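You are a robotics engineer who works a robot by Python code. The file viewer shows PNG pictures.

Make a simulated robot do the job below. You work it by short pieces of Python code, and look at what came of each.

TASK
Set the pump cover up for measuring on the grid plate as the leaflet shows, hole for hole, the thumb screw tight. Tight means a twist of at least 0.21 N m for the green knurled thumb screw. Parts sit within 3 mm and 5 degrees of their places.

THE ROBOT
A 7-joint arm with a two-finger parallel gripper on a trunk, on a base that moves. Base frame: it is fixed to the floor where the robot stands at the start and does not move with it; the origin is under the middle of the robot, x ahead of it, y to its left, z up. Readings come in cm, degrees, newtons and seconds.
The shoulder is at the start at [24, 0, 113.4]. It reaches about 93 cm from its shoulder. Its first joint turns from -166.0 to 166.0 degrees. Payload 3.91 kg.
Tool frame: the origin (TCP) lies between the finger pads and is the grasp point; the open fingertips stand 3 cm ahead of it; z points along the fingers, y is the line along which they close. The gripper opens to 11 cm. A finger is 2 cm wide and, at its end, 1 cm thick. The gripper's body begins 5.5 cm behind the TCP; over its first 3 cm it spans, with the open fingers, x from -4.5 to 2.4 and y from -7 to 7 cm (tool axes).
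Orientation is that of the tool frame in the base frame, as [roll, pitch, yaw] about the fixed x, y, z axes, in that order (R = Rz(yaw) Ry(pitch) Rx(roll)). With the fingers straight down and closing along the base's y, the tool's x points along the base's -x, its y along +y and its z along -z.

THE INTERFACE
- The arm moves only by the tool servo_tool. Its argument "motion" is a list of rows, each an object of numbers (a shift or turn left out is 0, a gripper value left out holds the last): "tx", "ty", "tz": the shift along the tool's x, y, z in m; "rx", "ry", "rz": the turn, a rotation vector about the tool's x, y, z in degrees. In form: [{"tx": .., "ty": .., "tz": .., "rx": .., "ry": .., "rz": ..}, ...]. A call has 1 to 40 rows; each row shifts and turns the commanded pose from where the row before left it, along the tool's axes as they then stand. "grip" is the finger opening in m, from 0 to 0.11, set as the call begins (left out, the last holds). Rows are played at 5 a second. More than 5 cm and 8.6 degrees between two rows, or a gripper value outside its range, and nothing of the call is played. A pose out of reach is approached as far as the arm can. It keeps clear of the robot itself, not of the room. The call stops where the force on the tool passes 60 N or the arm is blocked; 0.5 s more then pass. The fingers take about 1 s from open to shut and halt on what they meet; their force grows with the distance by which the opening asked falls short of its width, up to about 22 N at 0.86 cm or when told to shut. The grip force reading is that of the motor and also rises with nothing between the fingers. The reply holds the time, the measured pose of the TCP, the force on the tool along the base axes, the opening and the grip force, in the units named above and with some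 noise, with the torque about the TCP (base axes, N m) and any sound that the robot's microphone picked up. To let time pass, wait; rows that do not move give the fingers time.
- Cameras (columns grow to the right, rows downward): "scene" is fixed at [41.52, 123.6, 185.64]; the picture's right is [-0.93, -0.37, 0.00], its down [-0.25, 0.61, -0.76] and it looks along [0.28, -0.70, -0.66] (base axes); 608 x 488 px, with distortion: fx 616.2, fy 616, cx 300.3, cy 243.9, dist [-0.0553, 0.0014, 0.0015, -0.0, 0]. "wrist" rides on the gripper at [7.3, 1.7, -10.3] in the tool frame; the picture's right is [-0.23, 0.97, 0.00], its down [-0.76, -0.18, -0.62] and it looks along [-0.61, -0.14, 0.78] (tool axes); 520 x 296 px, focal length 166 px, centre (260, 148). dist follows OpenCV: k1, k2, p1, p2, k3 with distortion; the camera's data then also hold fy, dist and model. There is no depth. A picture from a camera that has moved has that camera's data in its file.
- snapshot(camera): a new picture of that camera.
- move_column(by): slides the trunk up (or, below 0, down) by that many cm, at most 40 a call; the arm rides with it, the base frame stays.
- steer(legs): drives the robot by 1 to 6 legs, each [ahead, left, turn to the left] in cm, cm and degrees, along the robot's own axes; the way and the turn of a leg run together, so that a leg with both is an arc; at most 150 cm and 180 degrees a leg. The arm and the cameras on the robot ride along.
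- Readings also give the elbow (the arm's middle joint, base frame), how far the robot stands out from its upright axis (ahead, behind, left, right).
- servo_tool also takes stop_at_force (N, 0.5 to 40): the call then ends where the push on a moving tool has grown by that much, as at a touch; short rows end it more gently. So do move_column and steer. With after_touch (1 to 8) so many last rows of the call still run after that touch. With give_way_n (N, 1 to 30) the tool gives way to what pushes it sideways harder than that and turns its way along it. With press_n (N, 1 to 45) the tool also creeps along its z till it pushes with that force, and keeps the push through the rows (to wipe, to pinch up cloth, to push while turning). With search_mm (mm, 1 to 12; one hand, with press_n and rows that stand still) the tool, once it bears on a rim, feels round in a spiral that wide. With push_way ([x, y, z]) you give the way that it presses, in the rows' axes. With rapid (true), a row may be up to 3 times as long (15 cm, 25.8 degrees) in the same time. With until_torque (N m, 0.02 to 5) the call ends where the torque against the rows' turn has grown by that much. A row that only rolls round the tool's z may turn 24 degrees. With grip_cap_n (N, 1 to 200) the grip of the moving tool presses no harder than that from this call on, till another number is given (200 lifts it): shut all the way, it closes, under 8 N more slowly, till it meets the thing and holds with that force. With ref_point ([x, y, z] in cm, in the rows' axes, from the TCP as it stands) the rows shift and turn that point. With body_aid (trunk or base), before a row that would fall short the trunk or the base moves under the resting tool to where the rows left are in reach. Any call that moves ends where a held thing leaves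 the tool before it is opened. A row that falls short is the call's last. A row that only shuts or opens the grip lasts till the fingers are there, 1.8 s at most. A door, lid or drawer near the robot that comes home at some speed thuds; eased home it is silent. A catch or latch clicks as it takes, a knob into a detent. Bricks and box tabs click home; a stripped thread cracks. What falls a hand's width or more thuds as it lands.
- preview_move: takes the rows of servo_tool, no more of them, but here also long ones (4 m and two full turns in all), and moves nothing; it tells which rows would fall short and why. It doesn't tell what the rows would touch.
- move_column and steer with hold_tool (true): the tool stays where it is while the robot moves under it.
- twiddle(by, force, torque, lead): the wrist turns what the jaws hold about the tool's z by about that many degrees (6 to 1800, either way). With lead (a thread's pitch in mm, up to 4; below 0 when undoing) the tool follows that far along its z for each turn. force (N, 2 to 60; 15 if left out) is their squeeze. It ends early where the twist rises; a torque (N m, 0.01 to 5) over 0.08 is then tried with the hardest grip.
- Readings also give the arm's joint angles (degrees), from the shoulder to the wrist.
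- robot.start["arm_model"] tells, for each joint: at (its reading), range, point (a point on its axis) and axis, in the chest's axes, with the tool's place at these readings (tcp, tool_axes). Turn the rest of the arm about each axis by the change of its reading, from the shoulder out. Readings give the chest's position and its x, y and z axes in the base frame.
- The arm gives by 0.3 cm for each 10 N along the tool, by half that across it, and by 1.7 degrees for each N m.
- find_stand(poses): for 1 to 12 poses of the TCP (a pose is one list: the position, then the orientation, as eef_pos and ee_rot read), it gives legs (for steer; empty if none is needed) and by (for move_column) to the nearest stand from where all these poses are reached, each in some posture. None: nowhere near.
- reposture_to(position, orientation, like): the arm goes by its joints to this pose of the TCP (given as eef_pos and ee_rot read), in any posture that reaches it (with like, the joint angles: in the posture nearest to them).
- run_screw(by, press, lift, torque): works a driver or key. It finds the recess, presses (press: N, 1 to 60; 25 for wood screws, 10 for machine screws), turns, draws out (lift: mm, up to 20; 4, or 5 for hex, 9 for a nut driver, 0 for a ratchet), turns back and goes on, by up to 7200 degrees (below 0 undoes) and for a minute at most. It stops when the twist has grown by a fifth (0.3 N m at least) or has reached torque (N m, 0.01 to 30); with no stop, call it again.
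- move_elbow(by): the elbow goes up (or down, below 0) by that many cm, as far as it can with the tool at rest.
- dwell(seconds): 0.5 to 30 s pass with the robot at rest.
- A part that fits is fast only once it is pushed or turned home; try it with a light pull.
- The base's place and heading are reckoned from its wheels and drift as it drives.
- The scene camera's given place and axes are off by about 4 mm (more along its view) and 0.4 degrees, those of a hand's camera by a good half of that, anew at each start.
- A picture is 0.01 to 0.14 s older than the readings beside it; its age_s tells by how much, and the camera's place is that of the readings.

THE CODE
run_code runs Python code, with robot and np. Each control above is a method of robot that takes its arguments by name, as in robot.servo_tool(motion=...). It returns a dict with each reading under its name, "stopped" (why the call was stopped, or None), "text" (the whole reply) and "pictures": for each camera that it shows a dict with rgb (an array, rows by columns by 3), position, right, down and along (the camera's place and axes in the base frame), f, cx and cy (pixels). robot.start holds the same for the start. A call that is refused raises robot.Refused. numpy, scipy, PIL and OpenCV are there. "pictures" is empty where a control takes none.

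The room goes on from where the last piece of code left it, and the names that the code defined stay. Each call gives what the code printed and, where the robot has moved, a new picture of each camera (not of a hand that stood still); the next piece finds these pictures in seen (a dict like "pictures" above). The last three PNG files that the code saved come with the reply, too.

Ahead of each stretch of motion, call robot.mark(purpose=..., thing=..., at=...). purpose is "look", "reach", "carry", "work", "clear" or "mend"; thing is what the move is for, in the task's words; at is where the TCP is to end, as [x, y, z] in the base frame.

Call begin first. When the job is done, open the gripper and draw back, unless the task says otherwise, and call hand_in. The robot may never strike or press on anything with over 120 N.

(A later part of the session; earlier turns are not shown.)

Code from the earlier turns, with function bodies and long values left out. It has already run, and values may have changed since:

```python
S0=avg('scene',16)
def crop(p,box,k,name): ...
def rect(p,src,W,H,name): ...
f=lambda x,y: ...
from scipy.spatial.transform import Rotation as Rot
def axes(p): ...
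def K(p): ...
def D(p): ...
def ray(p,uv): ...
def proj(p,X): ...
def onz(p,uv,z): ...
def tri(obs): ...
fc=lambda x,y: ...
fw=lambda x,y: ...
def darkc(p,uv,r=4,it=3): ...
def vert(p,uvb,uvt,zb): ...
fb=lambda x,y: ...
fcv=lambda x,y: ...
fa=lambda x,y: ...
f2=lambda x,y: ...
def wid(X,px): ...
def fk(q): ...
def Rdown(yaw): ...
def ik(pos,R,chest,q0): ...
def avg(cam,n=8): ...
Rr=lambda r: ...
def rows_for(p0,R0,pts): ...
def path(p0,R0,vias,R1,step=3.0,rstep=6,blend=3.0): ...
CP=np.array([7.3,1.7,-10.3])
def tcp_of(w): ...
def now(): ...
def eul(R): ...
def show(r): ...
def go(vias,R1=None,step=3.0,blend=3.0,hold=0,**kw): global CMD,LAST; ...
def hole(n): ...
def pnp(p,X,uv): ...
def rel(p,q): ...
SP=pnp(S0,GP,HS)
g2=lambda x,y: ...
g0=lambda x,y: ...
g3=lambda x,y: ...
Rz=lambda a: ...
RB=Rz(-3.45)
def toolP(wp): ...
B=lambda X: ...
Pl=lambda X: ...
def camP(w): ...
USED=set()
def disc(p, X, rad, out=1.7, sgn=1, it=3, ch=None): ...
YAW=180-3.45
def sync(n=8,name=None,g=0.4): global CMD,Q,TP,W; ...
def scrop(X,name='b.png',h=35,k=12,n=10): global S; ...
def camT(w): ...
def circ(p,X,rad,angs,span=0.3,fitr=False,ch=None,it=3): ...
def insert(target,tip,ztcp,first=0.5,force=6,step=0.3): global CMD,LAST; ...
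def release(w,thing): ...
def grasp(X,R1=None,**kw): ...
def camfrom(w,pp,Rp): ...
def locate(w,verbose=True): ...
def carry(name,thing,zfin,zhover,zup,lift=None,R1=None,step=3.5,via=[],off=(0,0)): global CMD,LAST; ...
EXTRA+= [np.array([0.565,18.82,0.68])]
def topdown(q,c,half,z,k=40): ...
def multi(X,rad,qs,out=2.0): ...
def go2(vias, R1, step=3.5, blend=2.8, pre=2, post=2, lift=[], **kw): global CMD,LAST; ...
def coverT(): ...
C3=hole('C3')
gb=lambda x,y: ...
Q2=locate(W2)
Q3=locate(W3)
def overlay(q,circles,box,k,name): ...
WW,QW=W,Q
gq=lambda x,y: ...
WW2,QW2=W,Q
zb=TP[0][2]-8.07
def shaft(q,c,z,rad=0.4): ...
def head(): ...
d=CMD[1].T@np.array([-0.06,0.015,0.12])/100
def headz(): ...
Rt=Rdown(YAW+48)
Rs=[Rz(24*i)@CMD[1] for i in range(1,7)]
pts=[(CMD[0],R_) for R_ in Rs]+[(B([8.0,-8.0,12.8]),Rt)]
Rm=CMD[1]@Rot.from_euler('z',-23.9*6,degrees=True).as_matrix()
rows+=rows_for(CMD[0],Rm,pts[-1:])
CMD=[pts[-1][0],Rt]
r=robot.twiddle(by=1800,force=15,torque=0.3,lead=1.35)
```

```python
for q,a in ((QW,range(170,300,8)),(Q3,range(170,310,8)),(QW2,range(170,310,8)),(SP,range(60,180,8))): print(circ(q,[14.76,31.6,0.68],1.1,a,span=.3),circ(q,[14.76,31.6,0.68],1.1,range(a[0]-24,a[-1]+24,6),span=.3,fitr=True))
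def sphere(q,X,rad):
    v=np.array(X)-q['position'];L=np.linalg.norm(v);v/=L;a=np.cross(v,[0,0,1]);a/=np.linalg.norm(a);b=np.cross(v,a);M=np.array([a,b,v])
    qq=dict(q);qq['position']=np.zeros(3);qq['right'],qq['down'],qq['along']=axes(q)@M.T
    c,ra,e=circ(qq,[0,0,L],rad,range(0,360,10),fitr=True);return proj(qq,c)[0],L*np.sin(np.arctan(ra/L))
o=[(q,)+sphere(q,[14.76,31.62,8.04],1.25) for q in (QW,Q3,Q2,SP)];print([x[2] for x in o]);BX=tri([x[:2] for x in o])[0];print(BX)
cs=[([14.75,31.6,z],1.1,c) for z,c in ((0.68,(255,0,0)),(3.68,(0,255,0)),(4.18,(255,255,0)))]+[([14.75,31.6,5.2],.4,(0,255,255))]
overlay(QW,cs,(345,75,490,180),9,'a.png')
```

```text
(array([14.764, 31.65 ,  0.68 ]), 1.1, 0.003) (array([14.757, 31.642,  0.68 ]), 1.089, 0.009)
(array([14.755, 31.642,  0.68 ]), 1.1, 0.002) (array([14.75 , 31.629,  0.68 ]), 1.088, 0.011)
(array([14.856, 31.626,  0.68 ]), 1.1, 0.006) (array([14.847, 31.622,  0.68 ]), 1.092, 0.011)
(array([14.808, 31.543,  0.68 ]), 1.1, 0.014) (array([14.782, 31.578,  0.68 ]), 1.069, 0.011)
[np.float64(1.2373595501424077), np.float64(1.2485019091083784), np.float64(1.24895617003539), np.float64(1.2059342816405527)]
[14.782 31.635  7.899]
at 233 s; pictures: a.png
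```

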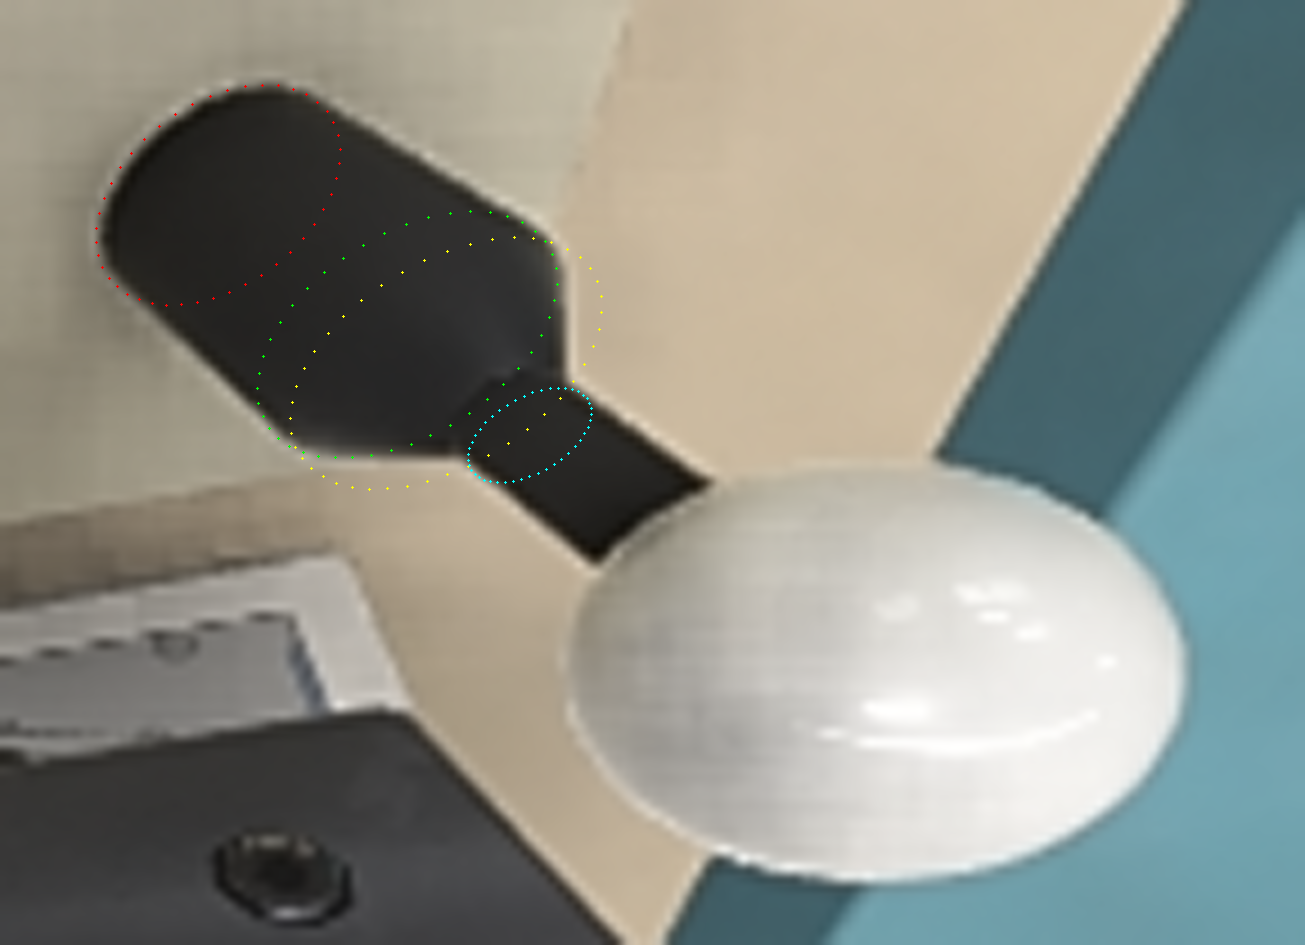

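```python
def Rtilt(th,t=28): return Rdown(YAW+th)@Rot.from_euler('y',-t,degrees=True).as_matrix()
RG=Rtilt(0);zt=RB.T@RG[:,2];print('tool z in plate',zt,eul(RG))
XC=np.array([14.765,31.635,2.6]);GB=XC-2*zt;PRE=GB-12*zt;print(GB,PRE)
ch=np.array([26.75,27.32,113.2]);qn=np.array([55.7,75.0,-68.2,121.5,87.8,-114.9,-90.8])
q0,e0=ik(B(C3+[0,0,18]),CMD[1],ch,qn);q1,e1=ik(B(PRE),RG,ch,np.array([0,102,-88,85,100,-80,80.]));q2,e2=ik(B(GB),RG,ch,q1)
RE=Rtilt(45);GE=hole('E7')+[0,0,1.92]-2*(RB.T@RE[:,2]);q3,e3=ik(B(GE),RE,ch,np.array([70,98,-90,110,92,-70,10.]))
for q,e in ((q0,e0),(q1,e1),(q2,e2),(q3,e3)): print(q.round(0),round(e,2),(fk(q)[2][3]+ch).round(0))
for t in np.linspace(0,1,11):
    p,R,P=fk(q0+(q1-q0)*t);print(Pl(p+ch+3*R[:,2]).round(1),Pl(p+ch+R@CP).round(1),Pl(P[3]+ch).round(1))
```

```text
tool z in plate [ 0.469  0.    -0.883] [180.    28.   176.55]
[13.826 31.635  4.366] [ 8.192 31.635 14.961]
[  55.   84.  -65.  119.   97. -115.  -89.] 0.0 [ 60.  -0. 111.]
[ -1. 111. -97.  97.  83. -86. 102.] 0.0 [ 70.  32. 126.]
[  -3.  102. -106.   90.   74.  -77.  100.] 0.0 [ 72.  32. 120.]
[ 87.  86. -92. 112.  94. -63. -18.] 0.0 [ 42.  -8. 111.]
[ 8. -8. 15.] [ 14.  -12.4  28.3] [ -7.7 -36.6  22.9]
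[ 9.3 -4.  14.3] [13.6 -9.6 27.8] [ -5.1 -34.   24.4]
[10.2 -0.1 13.6] [12.5 -6.4 27.3] [ -2.9 -31.2  25.9]
[10.9  3.9 12.9] [10.7 -2.6 26.7] [ -1.1 -28.1  27.5]
[11.4  7.9 12.3] [ 8.5  1.6 25.9] [  0.4 -24.8  29. ]
[11.6 11.9 11.8] [ 6.2  6.3 24.9] [  1.5 -21.4  30.5]
[11.6 15.8 11.5] [ 3.8 11.4 23.8] [  2.2 -17.9  31.9]
[11.4 19.8 11.3] [ 1.6 16.7 22.6] [  2.5 -14.4  33.4]
[11.1 23.7 11.4] [-0.2 22.2 21.5] [  2.3 -10.9  34.9]
[10.4 27.7 11.7] [-1.8 27.8 20.8] [ 1.7 -7.4 36.3]
[ 9.6 31.6 12.3] [-3.1 33.3 20.6] [ 0.8 -4.2 37.7]
at 233 s; pictures: none, as the robot has not moved
```

```python
robot.mark(purpose='clear',thing='green thumb screw',at=B(C3+[0,0,18]).tolist())
r=go(B(C3+[0,0,18]),CMD[1],step=2.5)
robot.mark(purpose='reach',thing='ball',at=B(GB).tolist())
r=robot.reposture_to(position=B(PRE).tolist(),orientation=eul(RG).tolist(),like=q1.tolist());show(r)
sync(g=1);crop(W,(0,0,520,230),3,'a.png');print(circ(Q,[14.76,31.63,0.68],1.1,range(110,250,8)))
gs=scrop(C3+[0,0,4],h=55,k=8)
```

```text
t 234.3 stop None | tcp [ 77.505  27.359 106.029] [179.93  -0.07 -26.67] | eef [77.5, 27.36, 106.13] F [0.7, 0.6, 0.0] T [-0.02, 0.04, 0.01] w 4.5 0.1 q [57.3, 88.8, -68.7, 118.8, 99.5, -109.3, -90.4]
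    {"joints allow a turn about the tool's z of": [270.0, -80.0]}
t 238.4 stop None | tcp [ 79.889  66.872 103.099] [-179.74   27.84  176.61] | eef [79.85, 66.91, 102.99] F [0.5, -0.8, -0.4] T [-0.06, -0.02, 0.02] w 4.5 0.0 q [-0.7, 107.9, -94.2, 97.2, 79.9, -89.3, 101.5]
holes 6 err 0.044 tool in plate [ 8.105 31.685 15.036] [-179.82   27.83 -179.88] vis-kin [-0.04  0.02  0.    0.07  0.02  0.09]
(array([14.774, 31.586,  0.68 ]), 1.1, 0.013)
at 238 s; pictures: scene, wrist, a.png, b.png
```

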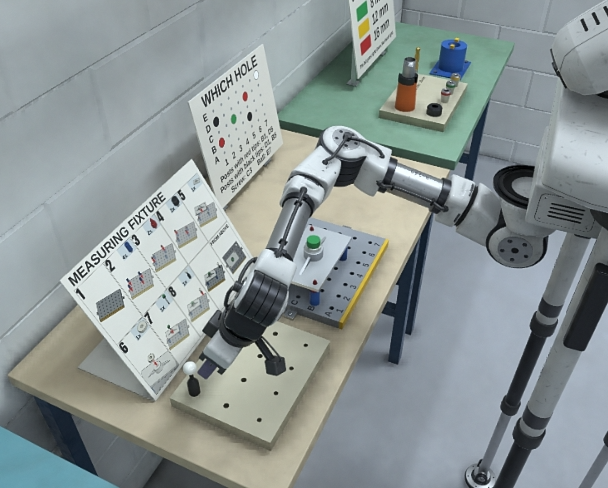

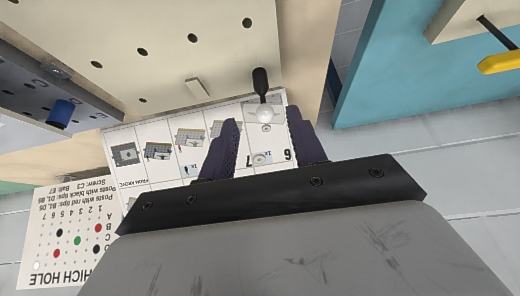

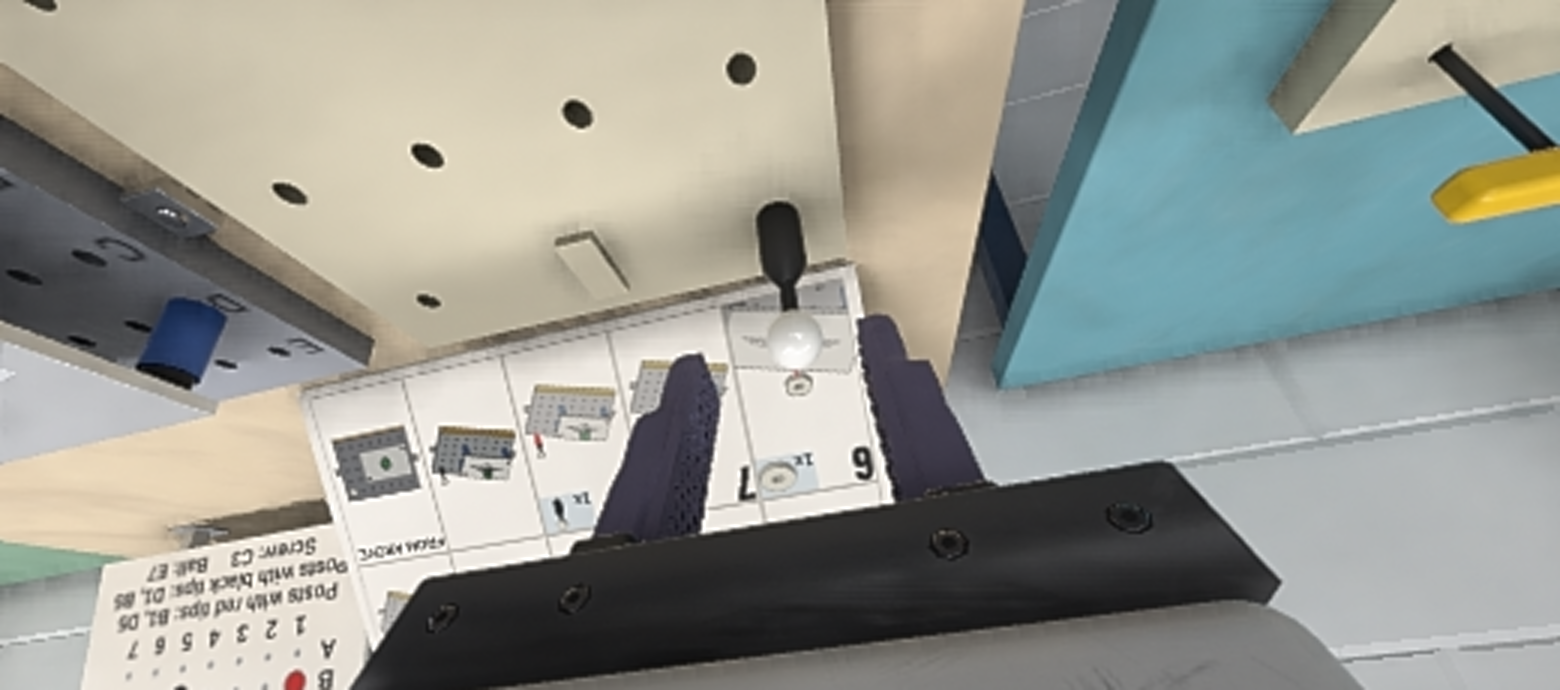

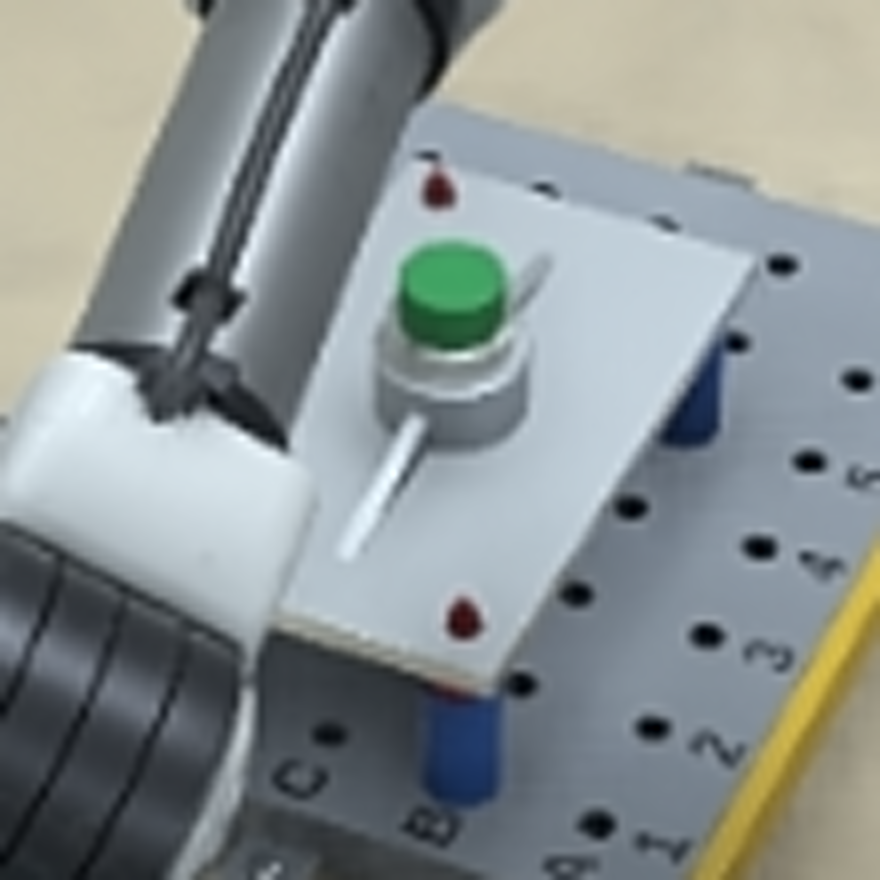

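```python
EXTRA.append(np.array([14.46,12.09,0.68]))
r=go(B(GB+[0,-0.02,0.05]),RG,step=2.4)
sync(name='a.png');bb=circ(Q,[14.76,31.63,0.68],1.1,range(100,250,8));print(bb)
```

```text
t 240.2 stop None | tcp [85.699 66.441 92.411] [-179.94   28.18  176.65] | eef [85.66, 66.41, 92.38] F [0.3, -0.1, -0.6] T [0.0, 0.06, -0.01] w 4.5 0.2 q [-1.4, 98.7, -102.9, 90.1, 70.2, -80.3, 98.7]
    {"joints allow a turn about the tool's z of": [140.0, -270.0]}
holes 4 err 0.034 tool in plate [13.919 31.586  4.364] [-179.89   28.24 -179.83] vis-kin [-0.05  0.    0.02 -0.04 -0.06  0.05]
(array([14.763, 31.586,  0.68 ]), 1.1, 0.006)
at 240 s; pictures: scene, wrist, a.png
```

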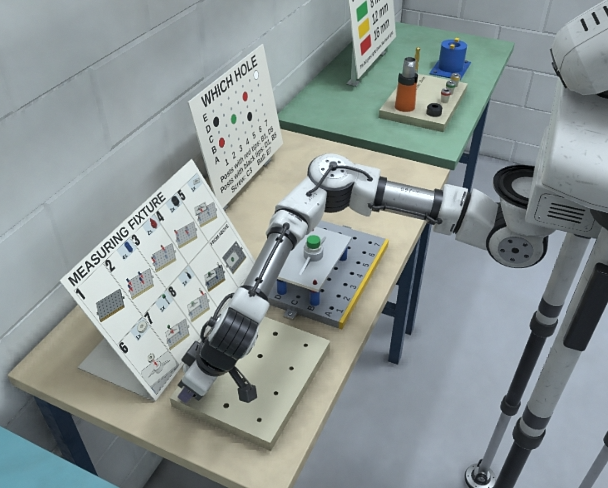

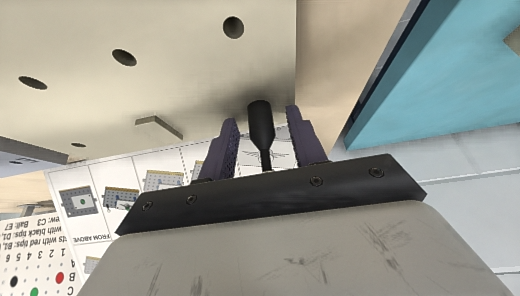

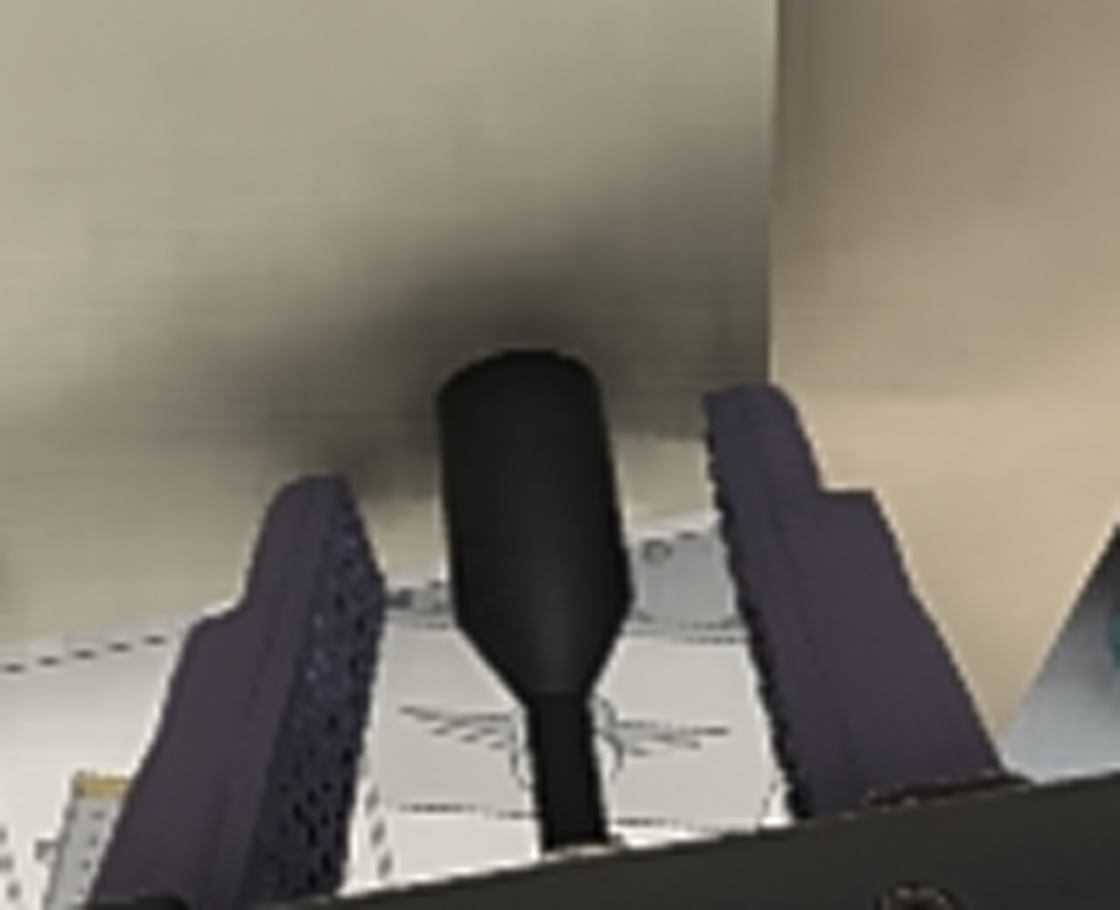

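```python
r=robot.servo_tool(motion=[dict(tx=0.)]*5,grip=0.0);show(r);sync(g=0)
assert 2.0<r['grip_width']<2.25
bb=circ(Q,[14.76,31.6,0.68],1.1,range(110,240,8))[0];print(bb)
FT=TP[1].T@(bb-TP[0]);AX=TP[1].T@np.array([0,0,1.]);TPg=TP;Qg=Q;print(FT,AX)
REp=RB.T@RE;GE=hole('E7')-REp@FT;print(GE)
robot.mark(purpose='carry',thing='ball',at=B(GE).tolist())
p0=TP[0];vias=[B([p0[0],p0[1],14.5]),B([GE[0],GE[1],14.5]),B(GE+[0,0,2.2])]
print(robot.preview_move(motion=rows_for(CMD[0],CMD[1],path(CMD[0],CMD[1],vias,RE,step=3.5)))['text'])
r=go2(vias,RE,step=3.3,blend=4,lift=[0.4,1.0,1.9],pre=5,post=4)
USED.add(tuple(hole('E7')))
sync(name='a.png')
def foot():
    qq=dict(Qg);qq['rgb']=W['rgb'];b=circ(qq,bb,1.1,range(110,240,8),span=.2);print('in hand',b[0]-bb,b[2],'foot',TP[0]+TP[1]@FT,'axis',TP[1]@AX)
foot();print('E7',circ(Q,hole('E7'),.5,range(120,330,12),span=.25));gs=scrop(hole('E7')+[0,0,3])
```

```text
t 242.0 stop None | tcp [85.691 66.433 92.413] [-179.96   28.2   176.63] | eef [85.65, 66.4, 92.39] F [0.6, -0.3, 0.9] T [0.02, -0.02, 0.0] w 2.09 22.1 q [-1.4, 98.7, -102.9, 90.2, 70.2, -80.3, 98.7]
    {'mean force': [0.06, 0.04, 0.09], "joints allow a turn about the tool's z of": [140.0, -270.0]}
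holes 4 err 0.048 tool in plate [13.901 31.57   4.373] [-179.94   28.27 -179.85] vis-kin [-0.06 -0.01  0.02 -0.02 -0.07  0.06]
[14.763 31.552  0.68 ]
[ 0.99  -0.017  3.661] [-0.474 -0.001 -0.881]
[ 15.39  -24.585   3.697]
every row is in reach
t 248.7 stop None | tcp [83.86  10.263 93.776] [-179.86   28.15 -138.67] | eef [83.83, 10.12, 93.81] F [0.3, -0.3, -0.7] T [0.0, 0.04, -0.02] w 2.09 22.3 q [86.6, 85.8, -89.1, 111.7, 94.6, -65.5, -17.9]
    {"joints allow a turn about the tool's z of": [190.0, -150.0]}
holes 6 err 0.047 tool in plate [ 15.368 -24.776   5.532] [-179.84   28.17 -135.16] vis-kin [-0.15 -0.17 -0.18 -0.   -0.03  0.05]
in hand [-0.014 -0.002  0.   ] 0.007 foot [ 15.994 -24.192   1.837] axis [0.    0.002 1.   ]
E7 (array([ 16.036, -23.987,   0.   ]), 0.5, 0.001)
at 249 s; pictures: scene, wrist, a.png, b.png
```

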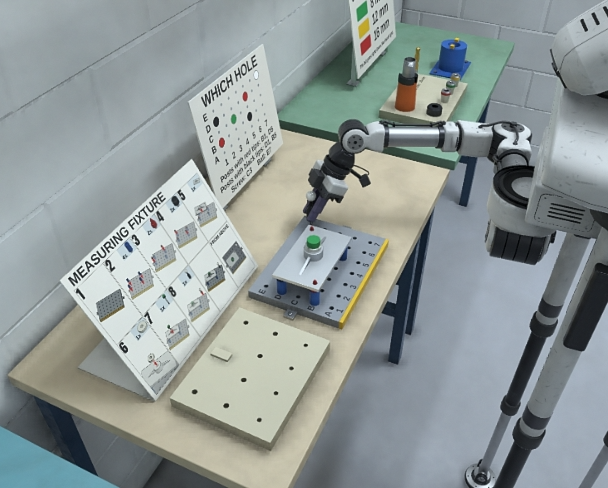

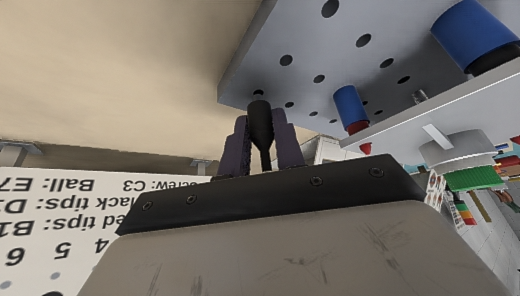

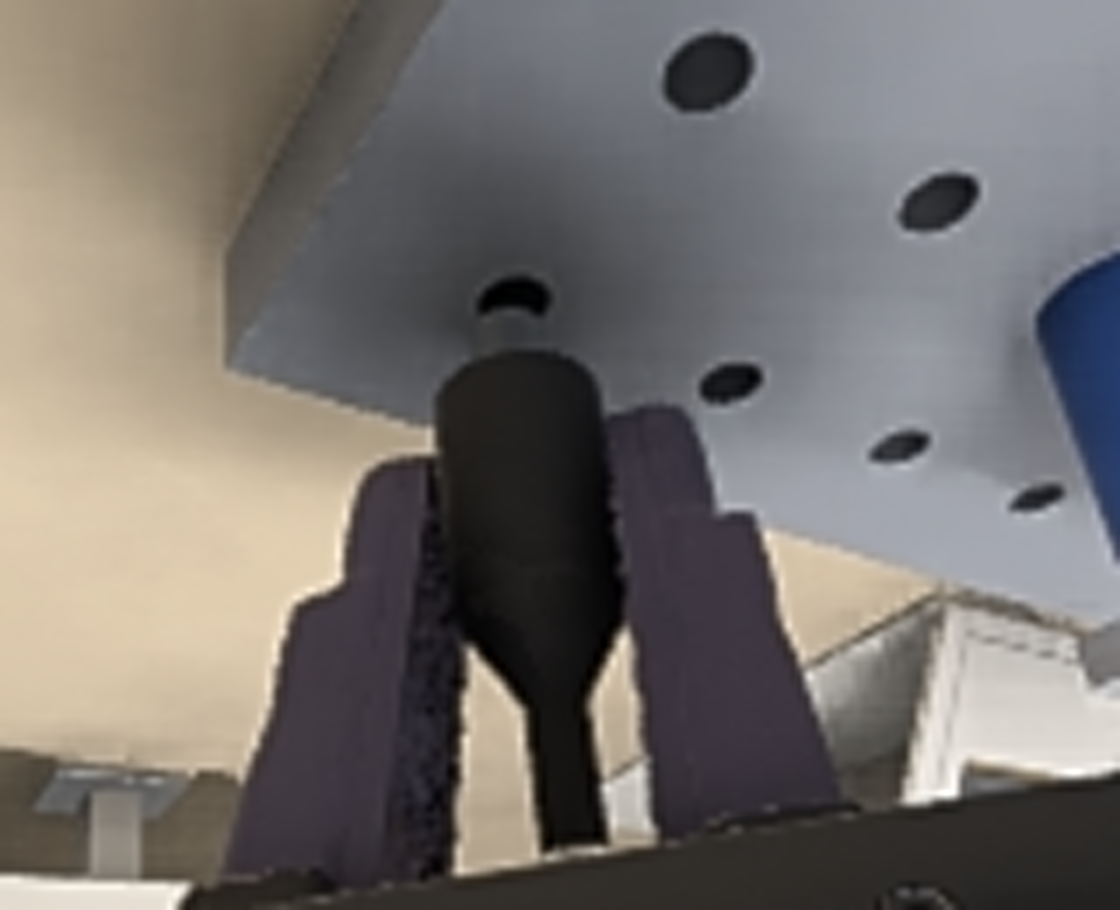

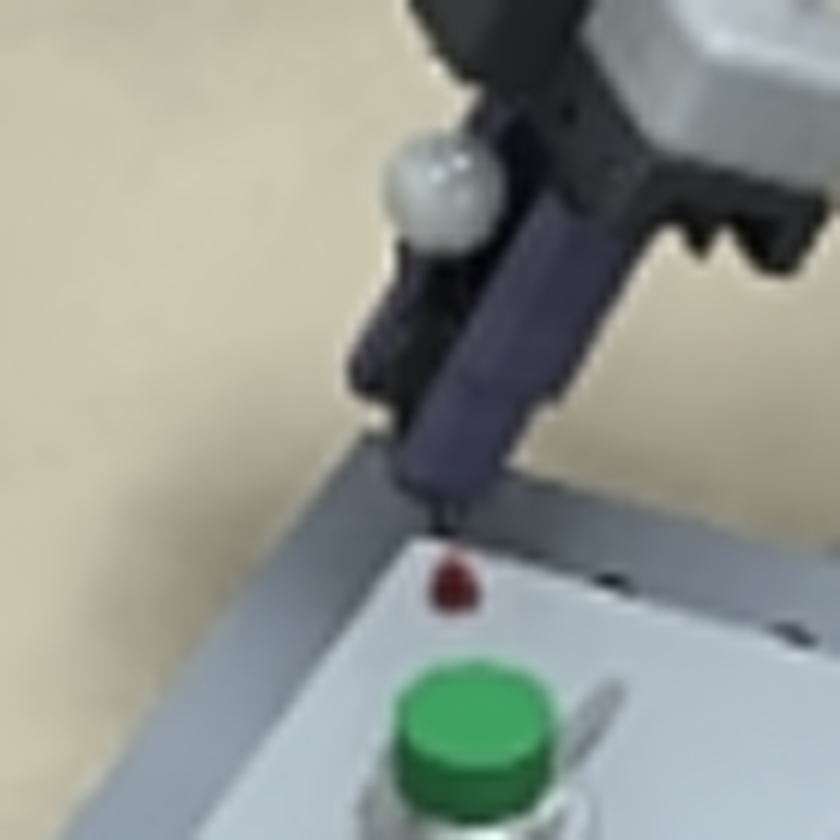

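```python
SQ=dict(SP);SQ['rgb']=S['rgb'];bc=TP[0]+TP[1]@(FT+7.22*AX);uvb,_=sphere(SQ,bc,1.25);dd=onz(SP,uvb,bc[2])[0]-bc;print('ball by scene minus reckoned',dd)
assert np.linalg.norm(dd)<0.15
r=insert([16.01,-24.005],FT-1.2*AX,GE[2]-0.2,first=0.1,force=8)
sync(name='a.png');foot();crop(W,(260,0,520,220),5,'b.png')
```

```text
ball by scene minus reckoned [-0.044  0.052 -0.   ]
tip [ 15.994 -24.194   0.637] corr [0.016 0.189]
t 250.8 stop None | tcp [83.739 10.382 91.815] [-179.52   28.35 -138.46] | eef [83.83, 10.41, 91.82] F [4.4, -0.3, 1.8] T [0.0, -0.15, -0.02] w 2.09 21.6 q [86.7, 84.0, -91.0, 112.0, 92.1, -64.1, -17.8]
    {'mean force': [3.95, -1.25, 2.04], "joints allow a turn about the tool's z of": [190.0, -150.0]}
holes 6 err 0.057 tool in plate [ 15.357 -24.541   3.698] [-179.52   28.44 -135.1 ] vis-kin [-0.03 -0.05 -0.05  0.06 -0.06 -0.09]
in hand [-0.015 -0.01   0.   ] 0.009 foot [ 16.01  -23.959   0.008] axis [-0.007  0.002  1.   ]
at 251 s; pictures: scene, wrist, a.png, b.png
```

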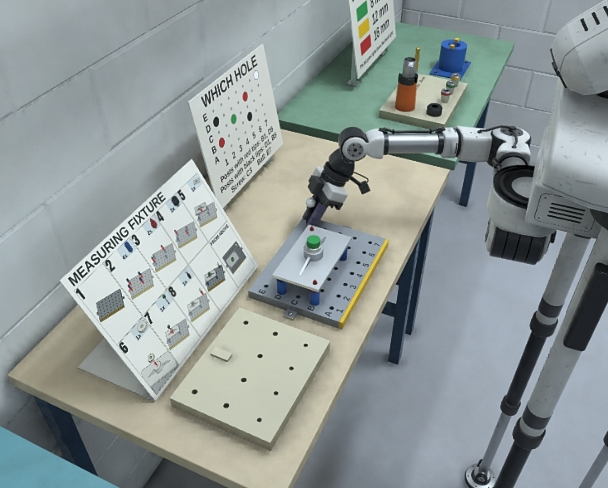

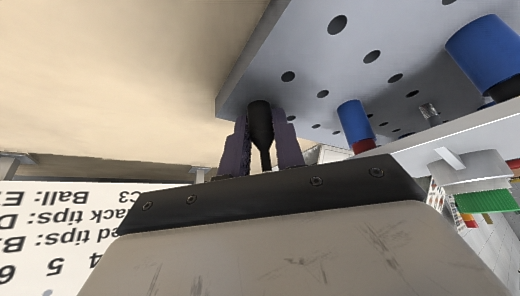

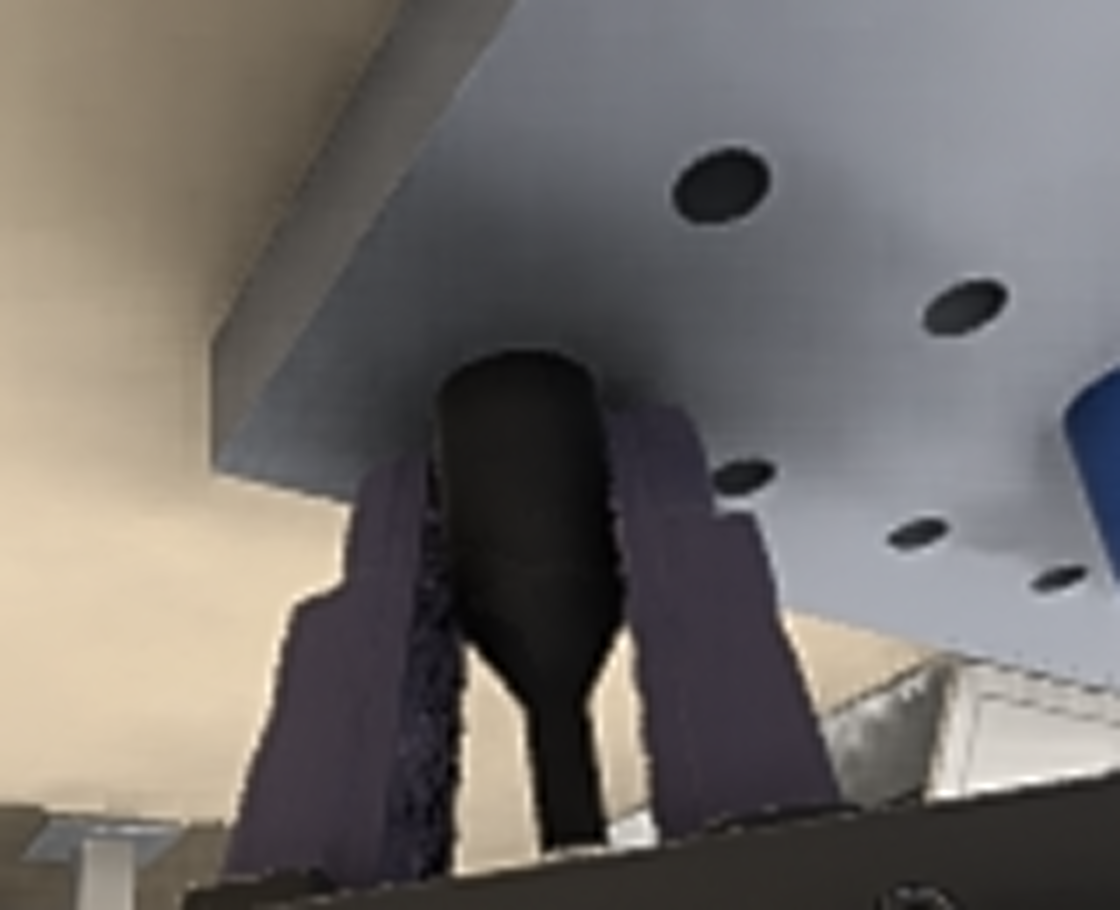

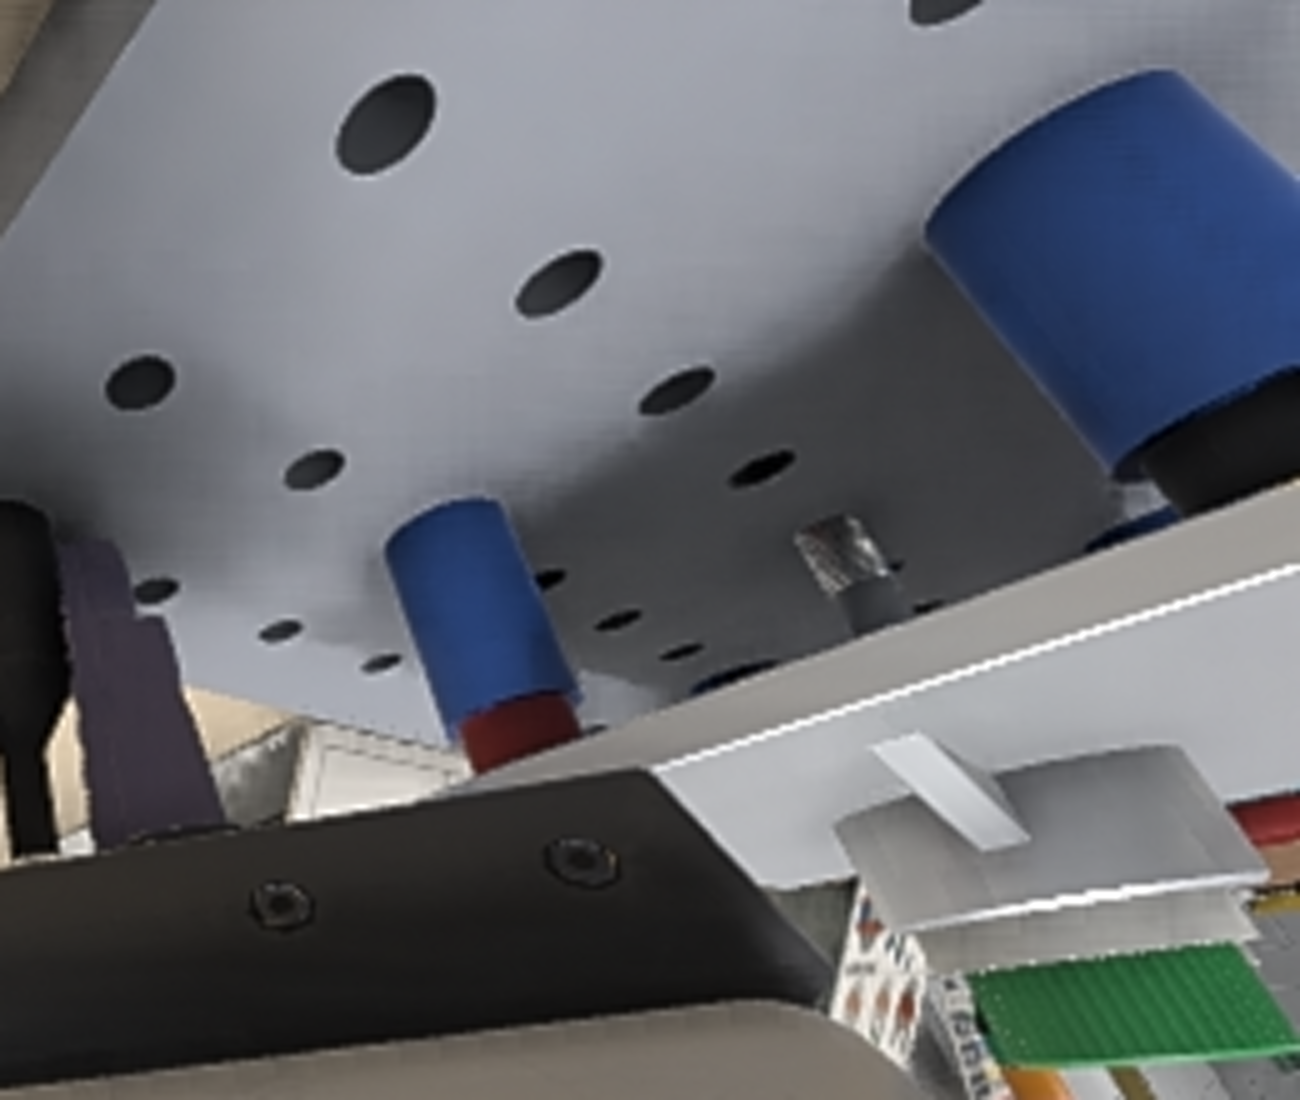

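```python
release(0.05,'ball')
END=TP[0]-14*REp[:,2]+[-3,-3,8]
robot.mark(purpose='clear',thing='ball',at=B(END).tolist())
r=go([B(TP[0]-14*REp[:,2]),B(END)],CMD[1],step=3.0)
sync();crop(W,(130,0,450,200),5,'a.png');gs=scrop(np.array([9,-12,4]),h=60,k=8,n=16)
SQ=dict(SP);SQ['rgb']=S['rgb']
print('ball',tri([(q,sphere(q,[16,-24,7.22],1.25)[0]) for q in (Q,SQ)])[0],circ(Q,hole('E7'),1.1,range(170,290,8)))
print('head',circ(Q,[8,-8,10.48],1.5,range(0,360,10)),circ(SQ,[8,-8,10.48],1.5,range(0,360,10)))
d=np.abs(S['rgb']-S0['rgb']).mean(2);crop(np.dstack([d*4]*3),(0,0,608,488),2,'c.png')
```

```text
t 252.2 stop None | tcp [83.745 10.382 91.805] [-179.5    28.4  -138.46] | eef [83.83, 10.4, 91.82] F [1.4, 0.5, -1.1] T [0.03, 0.02, 0.02] w 4.98 0.0 q [86.7, 83.9, -90.9, 112.0, 92.0, -64.1, -17.8]
    {'mean force': [0.03, -0.18, 0.22], "joints allow a turn about the tool's z of": [190.0, -150.0]}
t 254.7 stop None | tcp [ 75.752   3.116 112.143] [ 179.67   28.09 -138.92] | eef [75.67, 3.19, 112.22] F [0.4, -0.6, 0.2] T [0.03, 0.03, 0.03] w 4.98 0.1 q [98.5, 96.0, -68.5, 109.5, 116.0, -82.8, -25.7]
    {"joints allow a turn about the tool's z of": [100.0, -150.0]}
holes 16 err 0.084 tool in plate [  7.712 -32.366  23.912] [ 179.62   28.29 -135.41] vis-kin [-0.14 -0.14 -0.17  0.17 -0.11  0.09]
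ball [ 16.004 -23.95    7.288] (array([ 16.053, -23.948,   0.   ]), 1.1, 0.014)
head (array([ 7.977, -8.017, 10.48 ]), 1.5, 0.027) (array([ 8.003, -7.983, 10.48 ]), 1.5, 0.024)
at 255 s; pictures: scene, wrist, a.png, b.png, c.png
```

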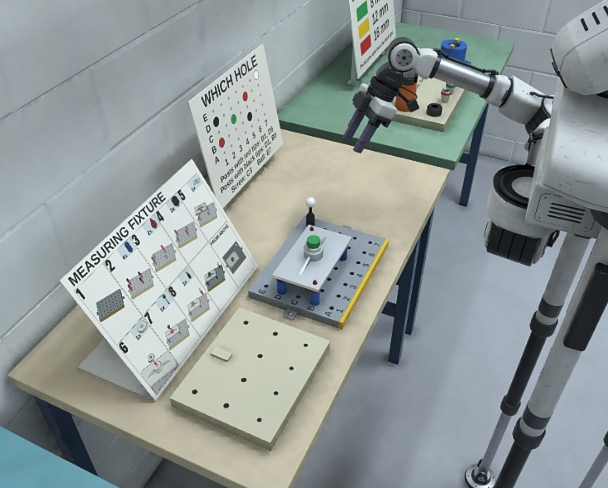

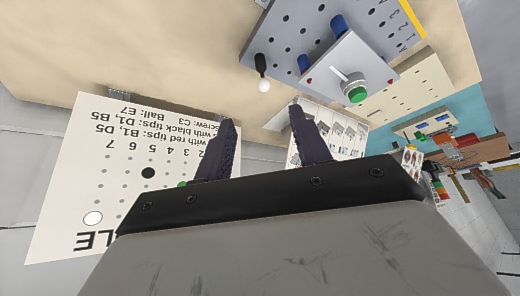

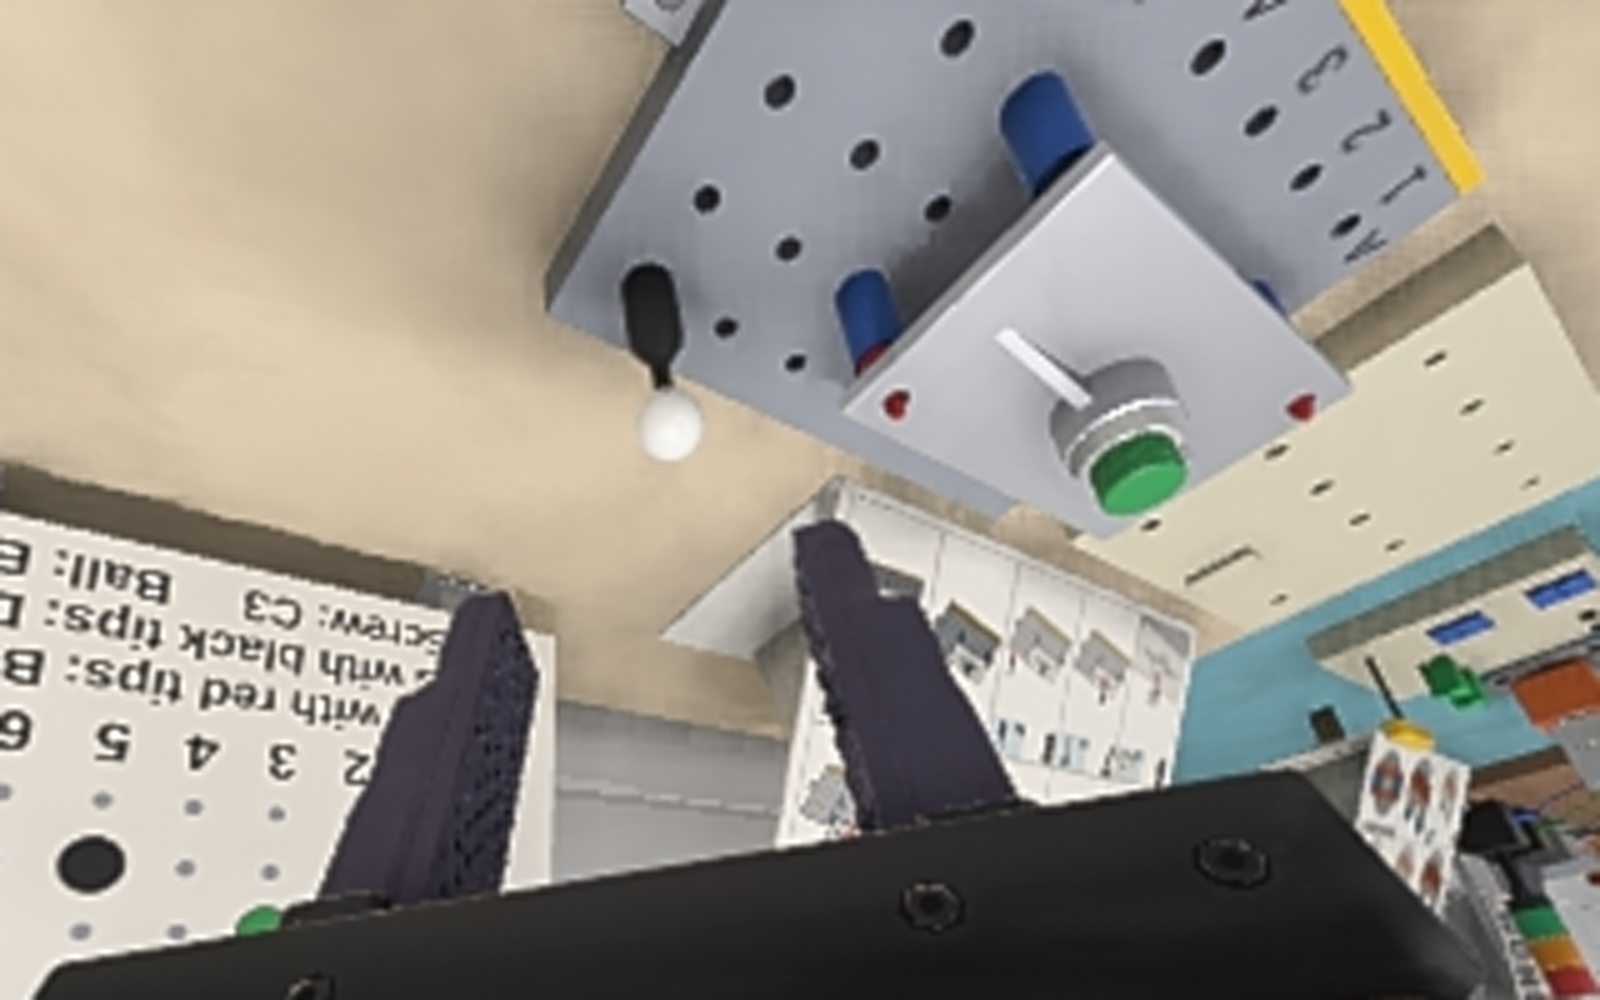

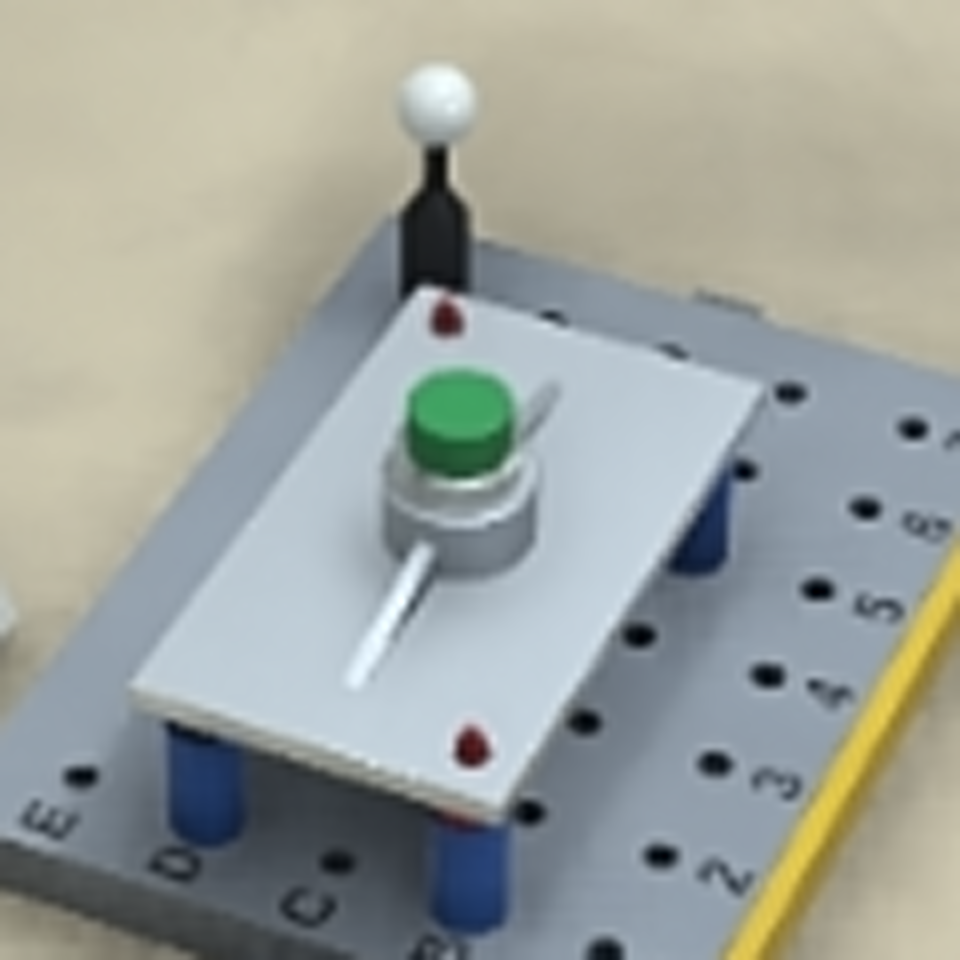

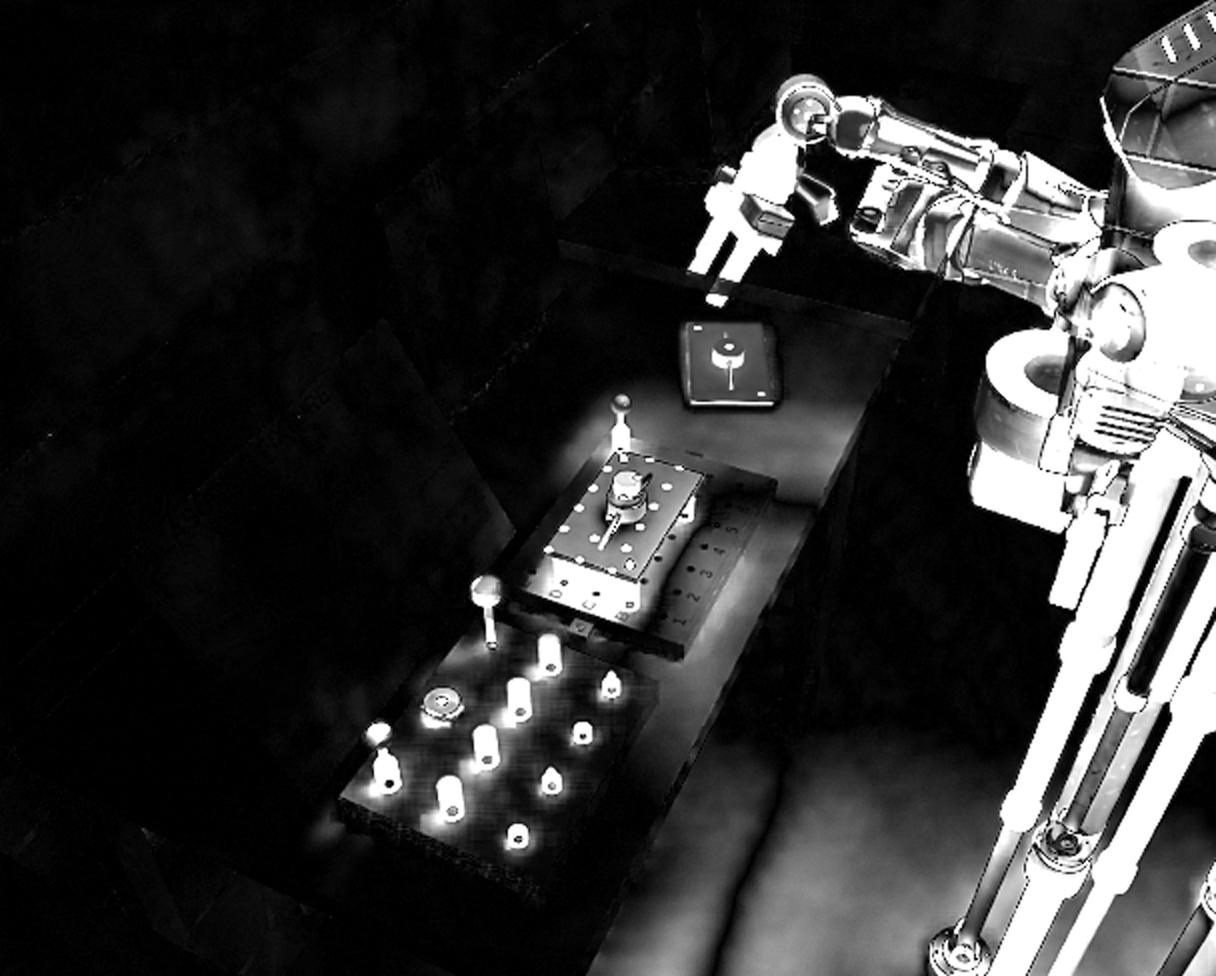

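Request:
hand_in()

```text
Handed in.
```

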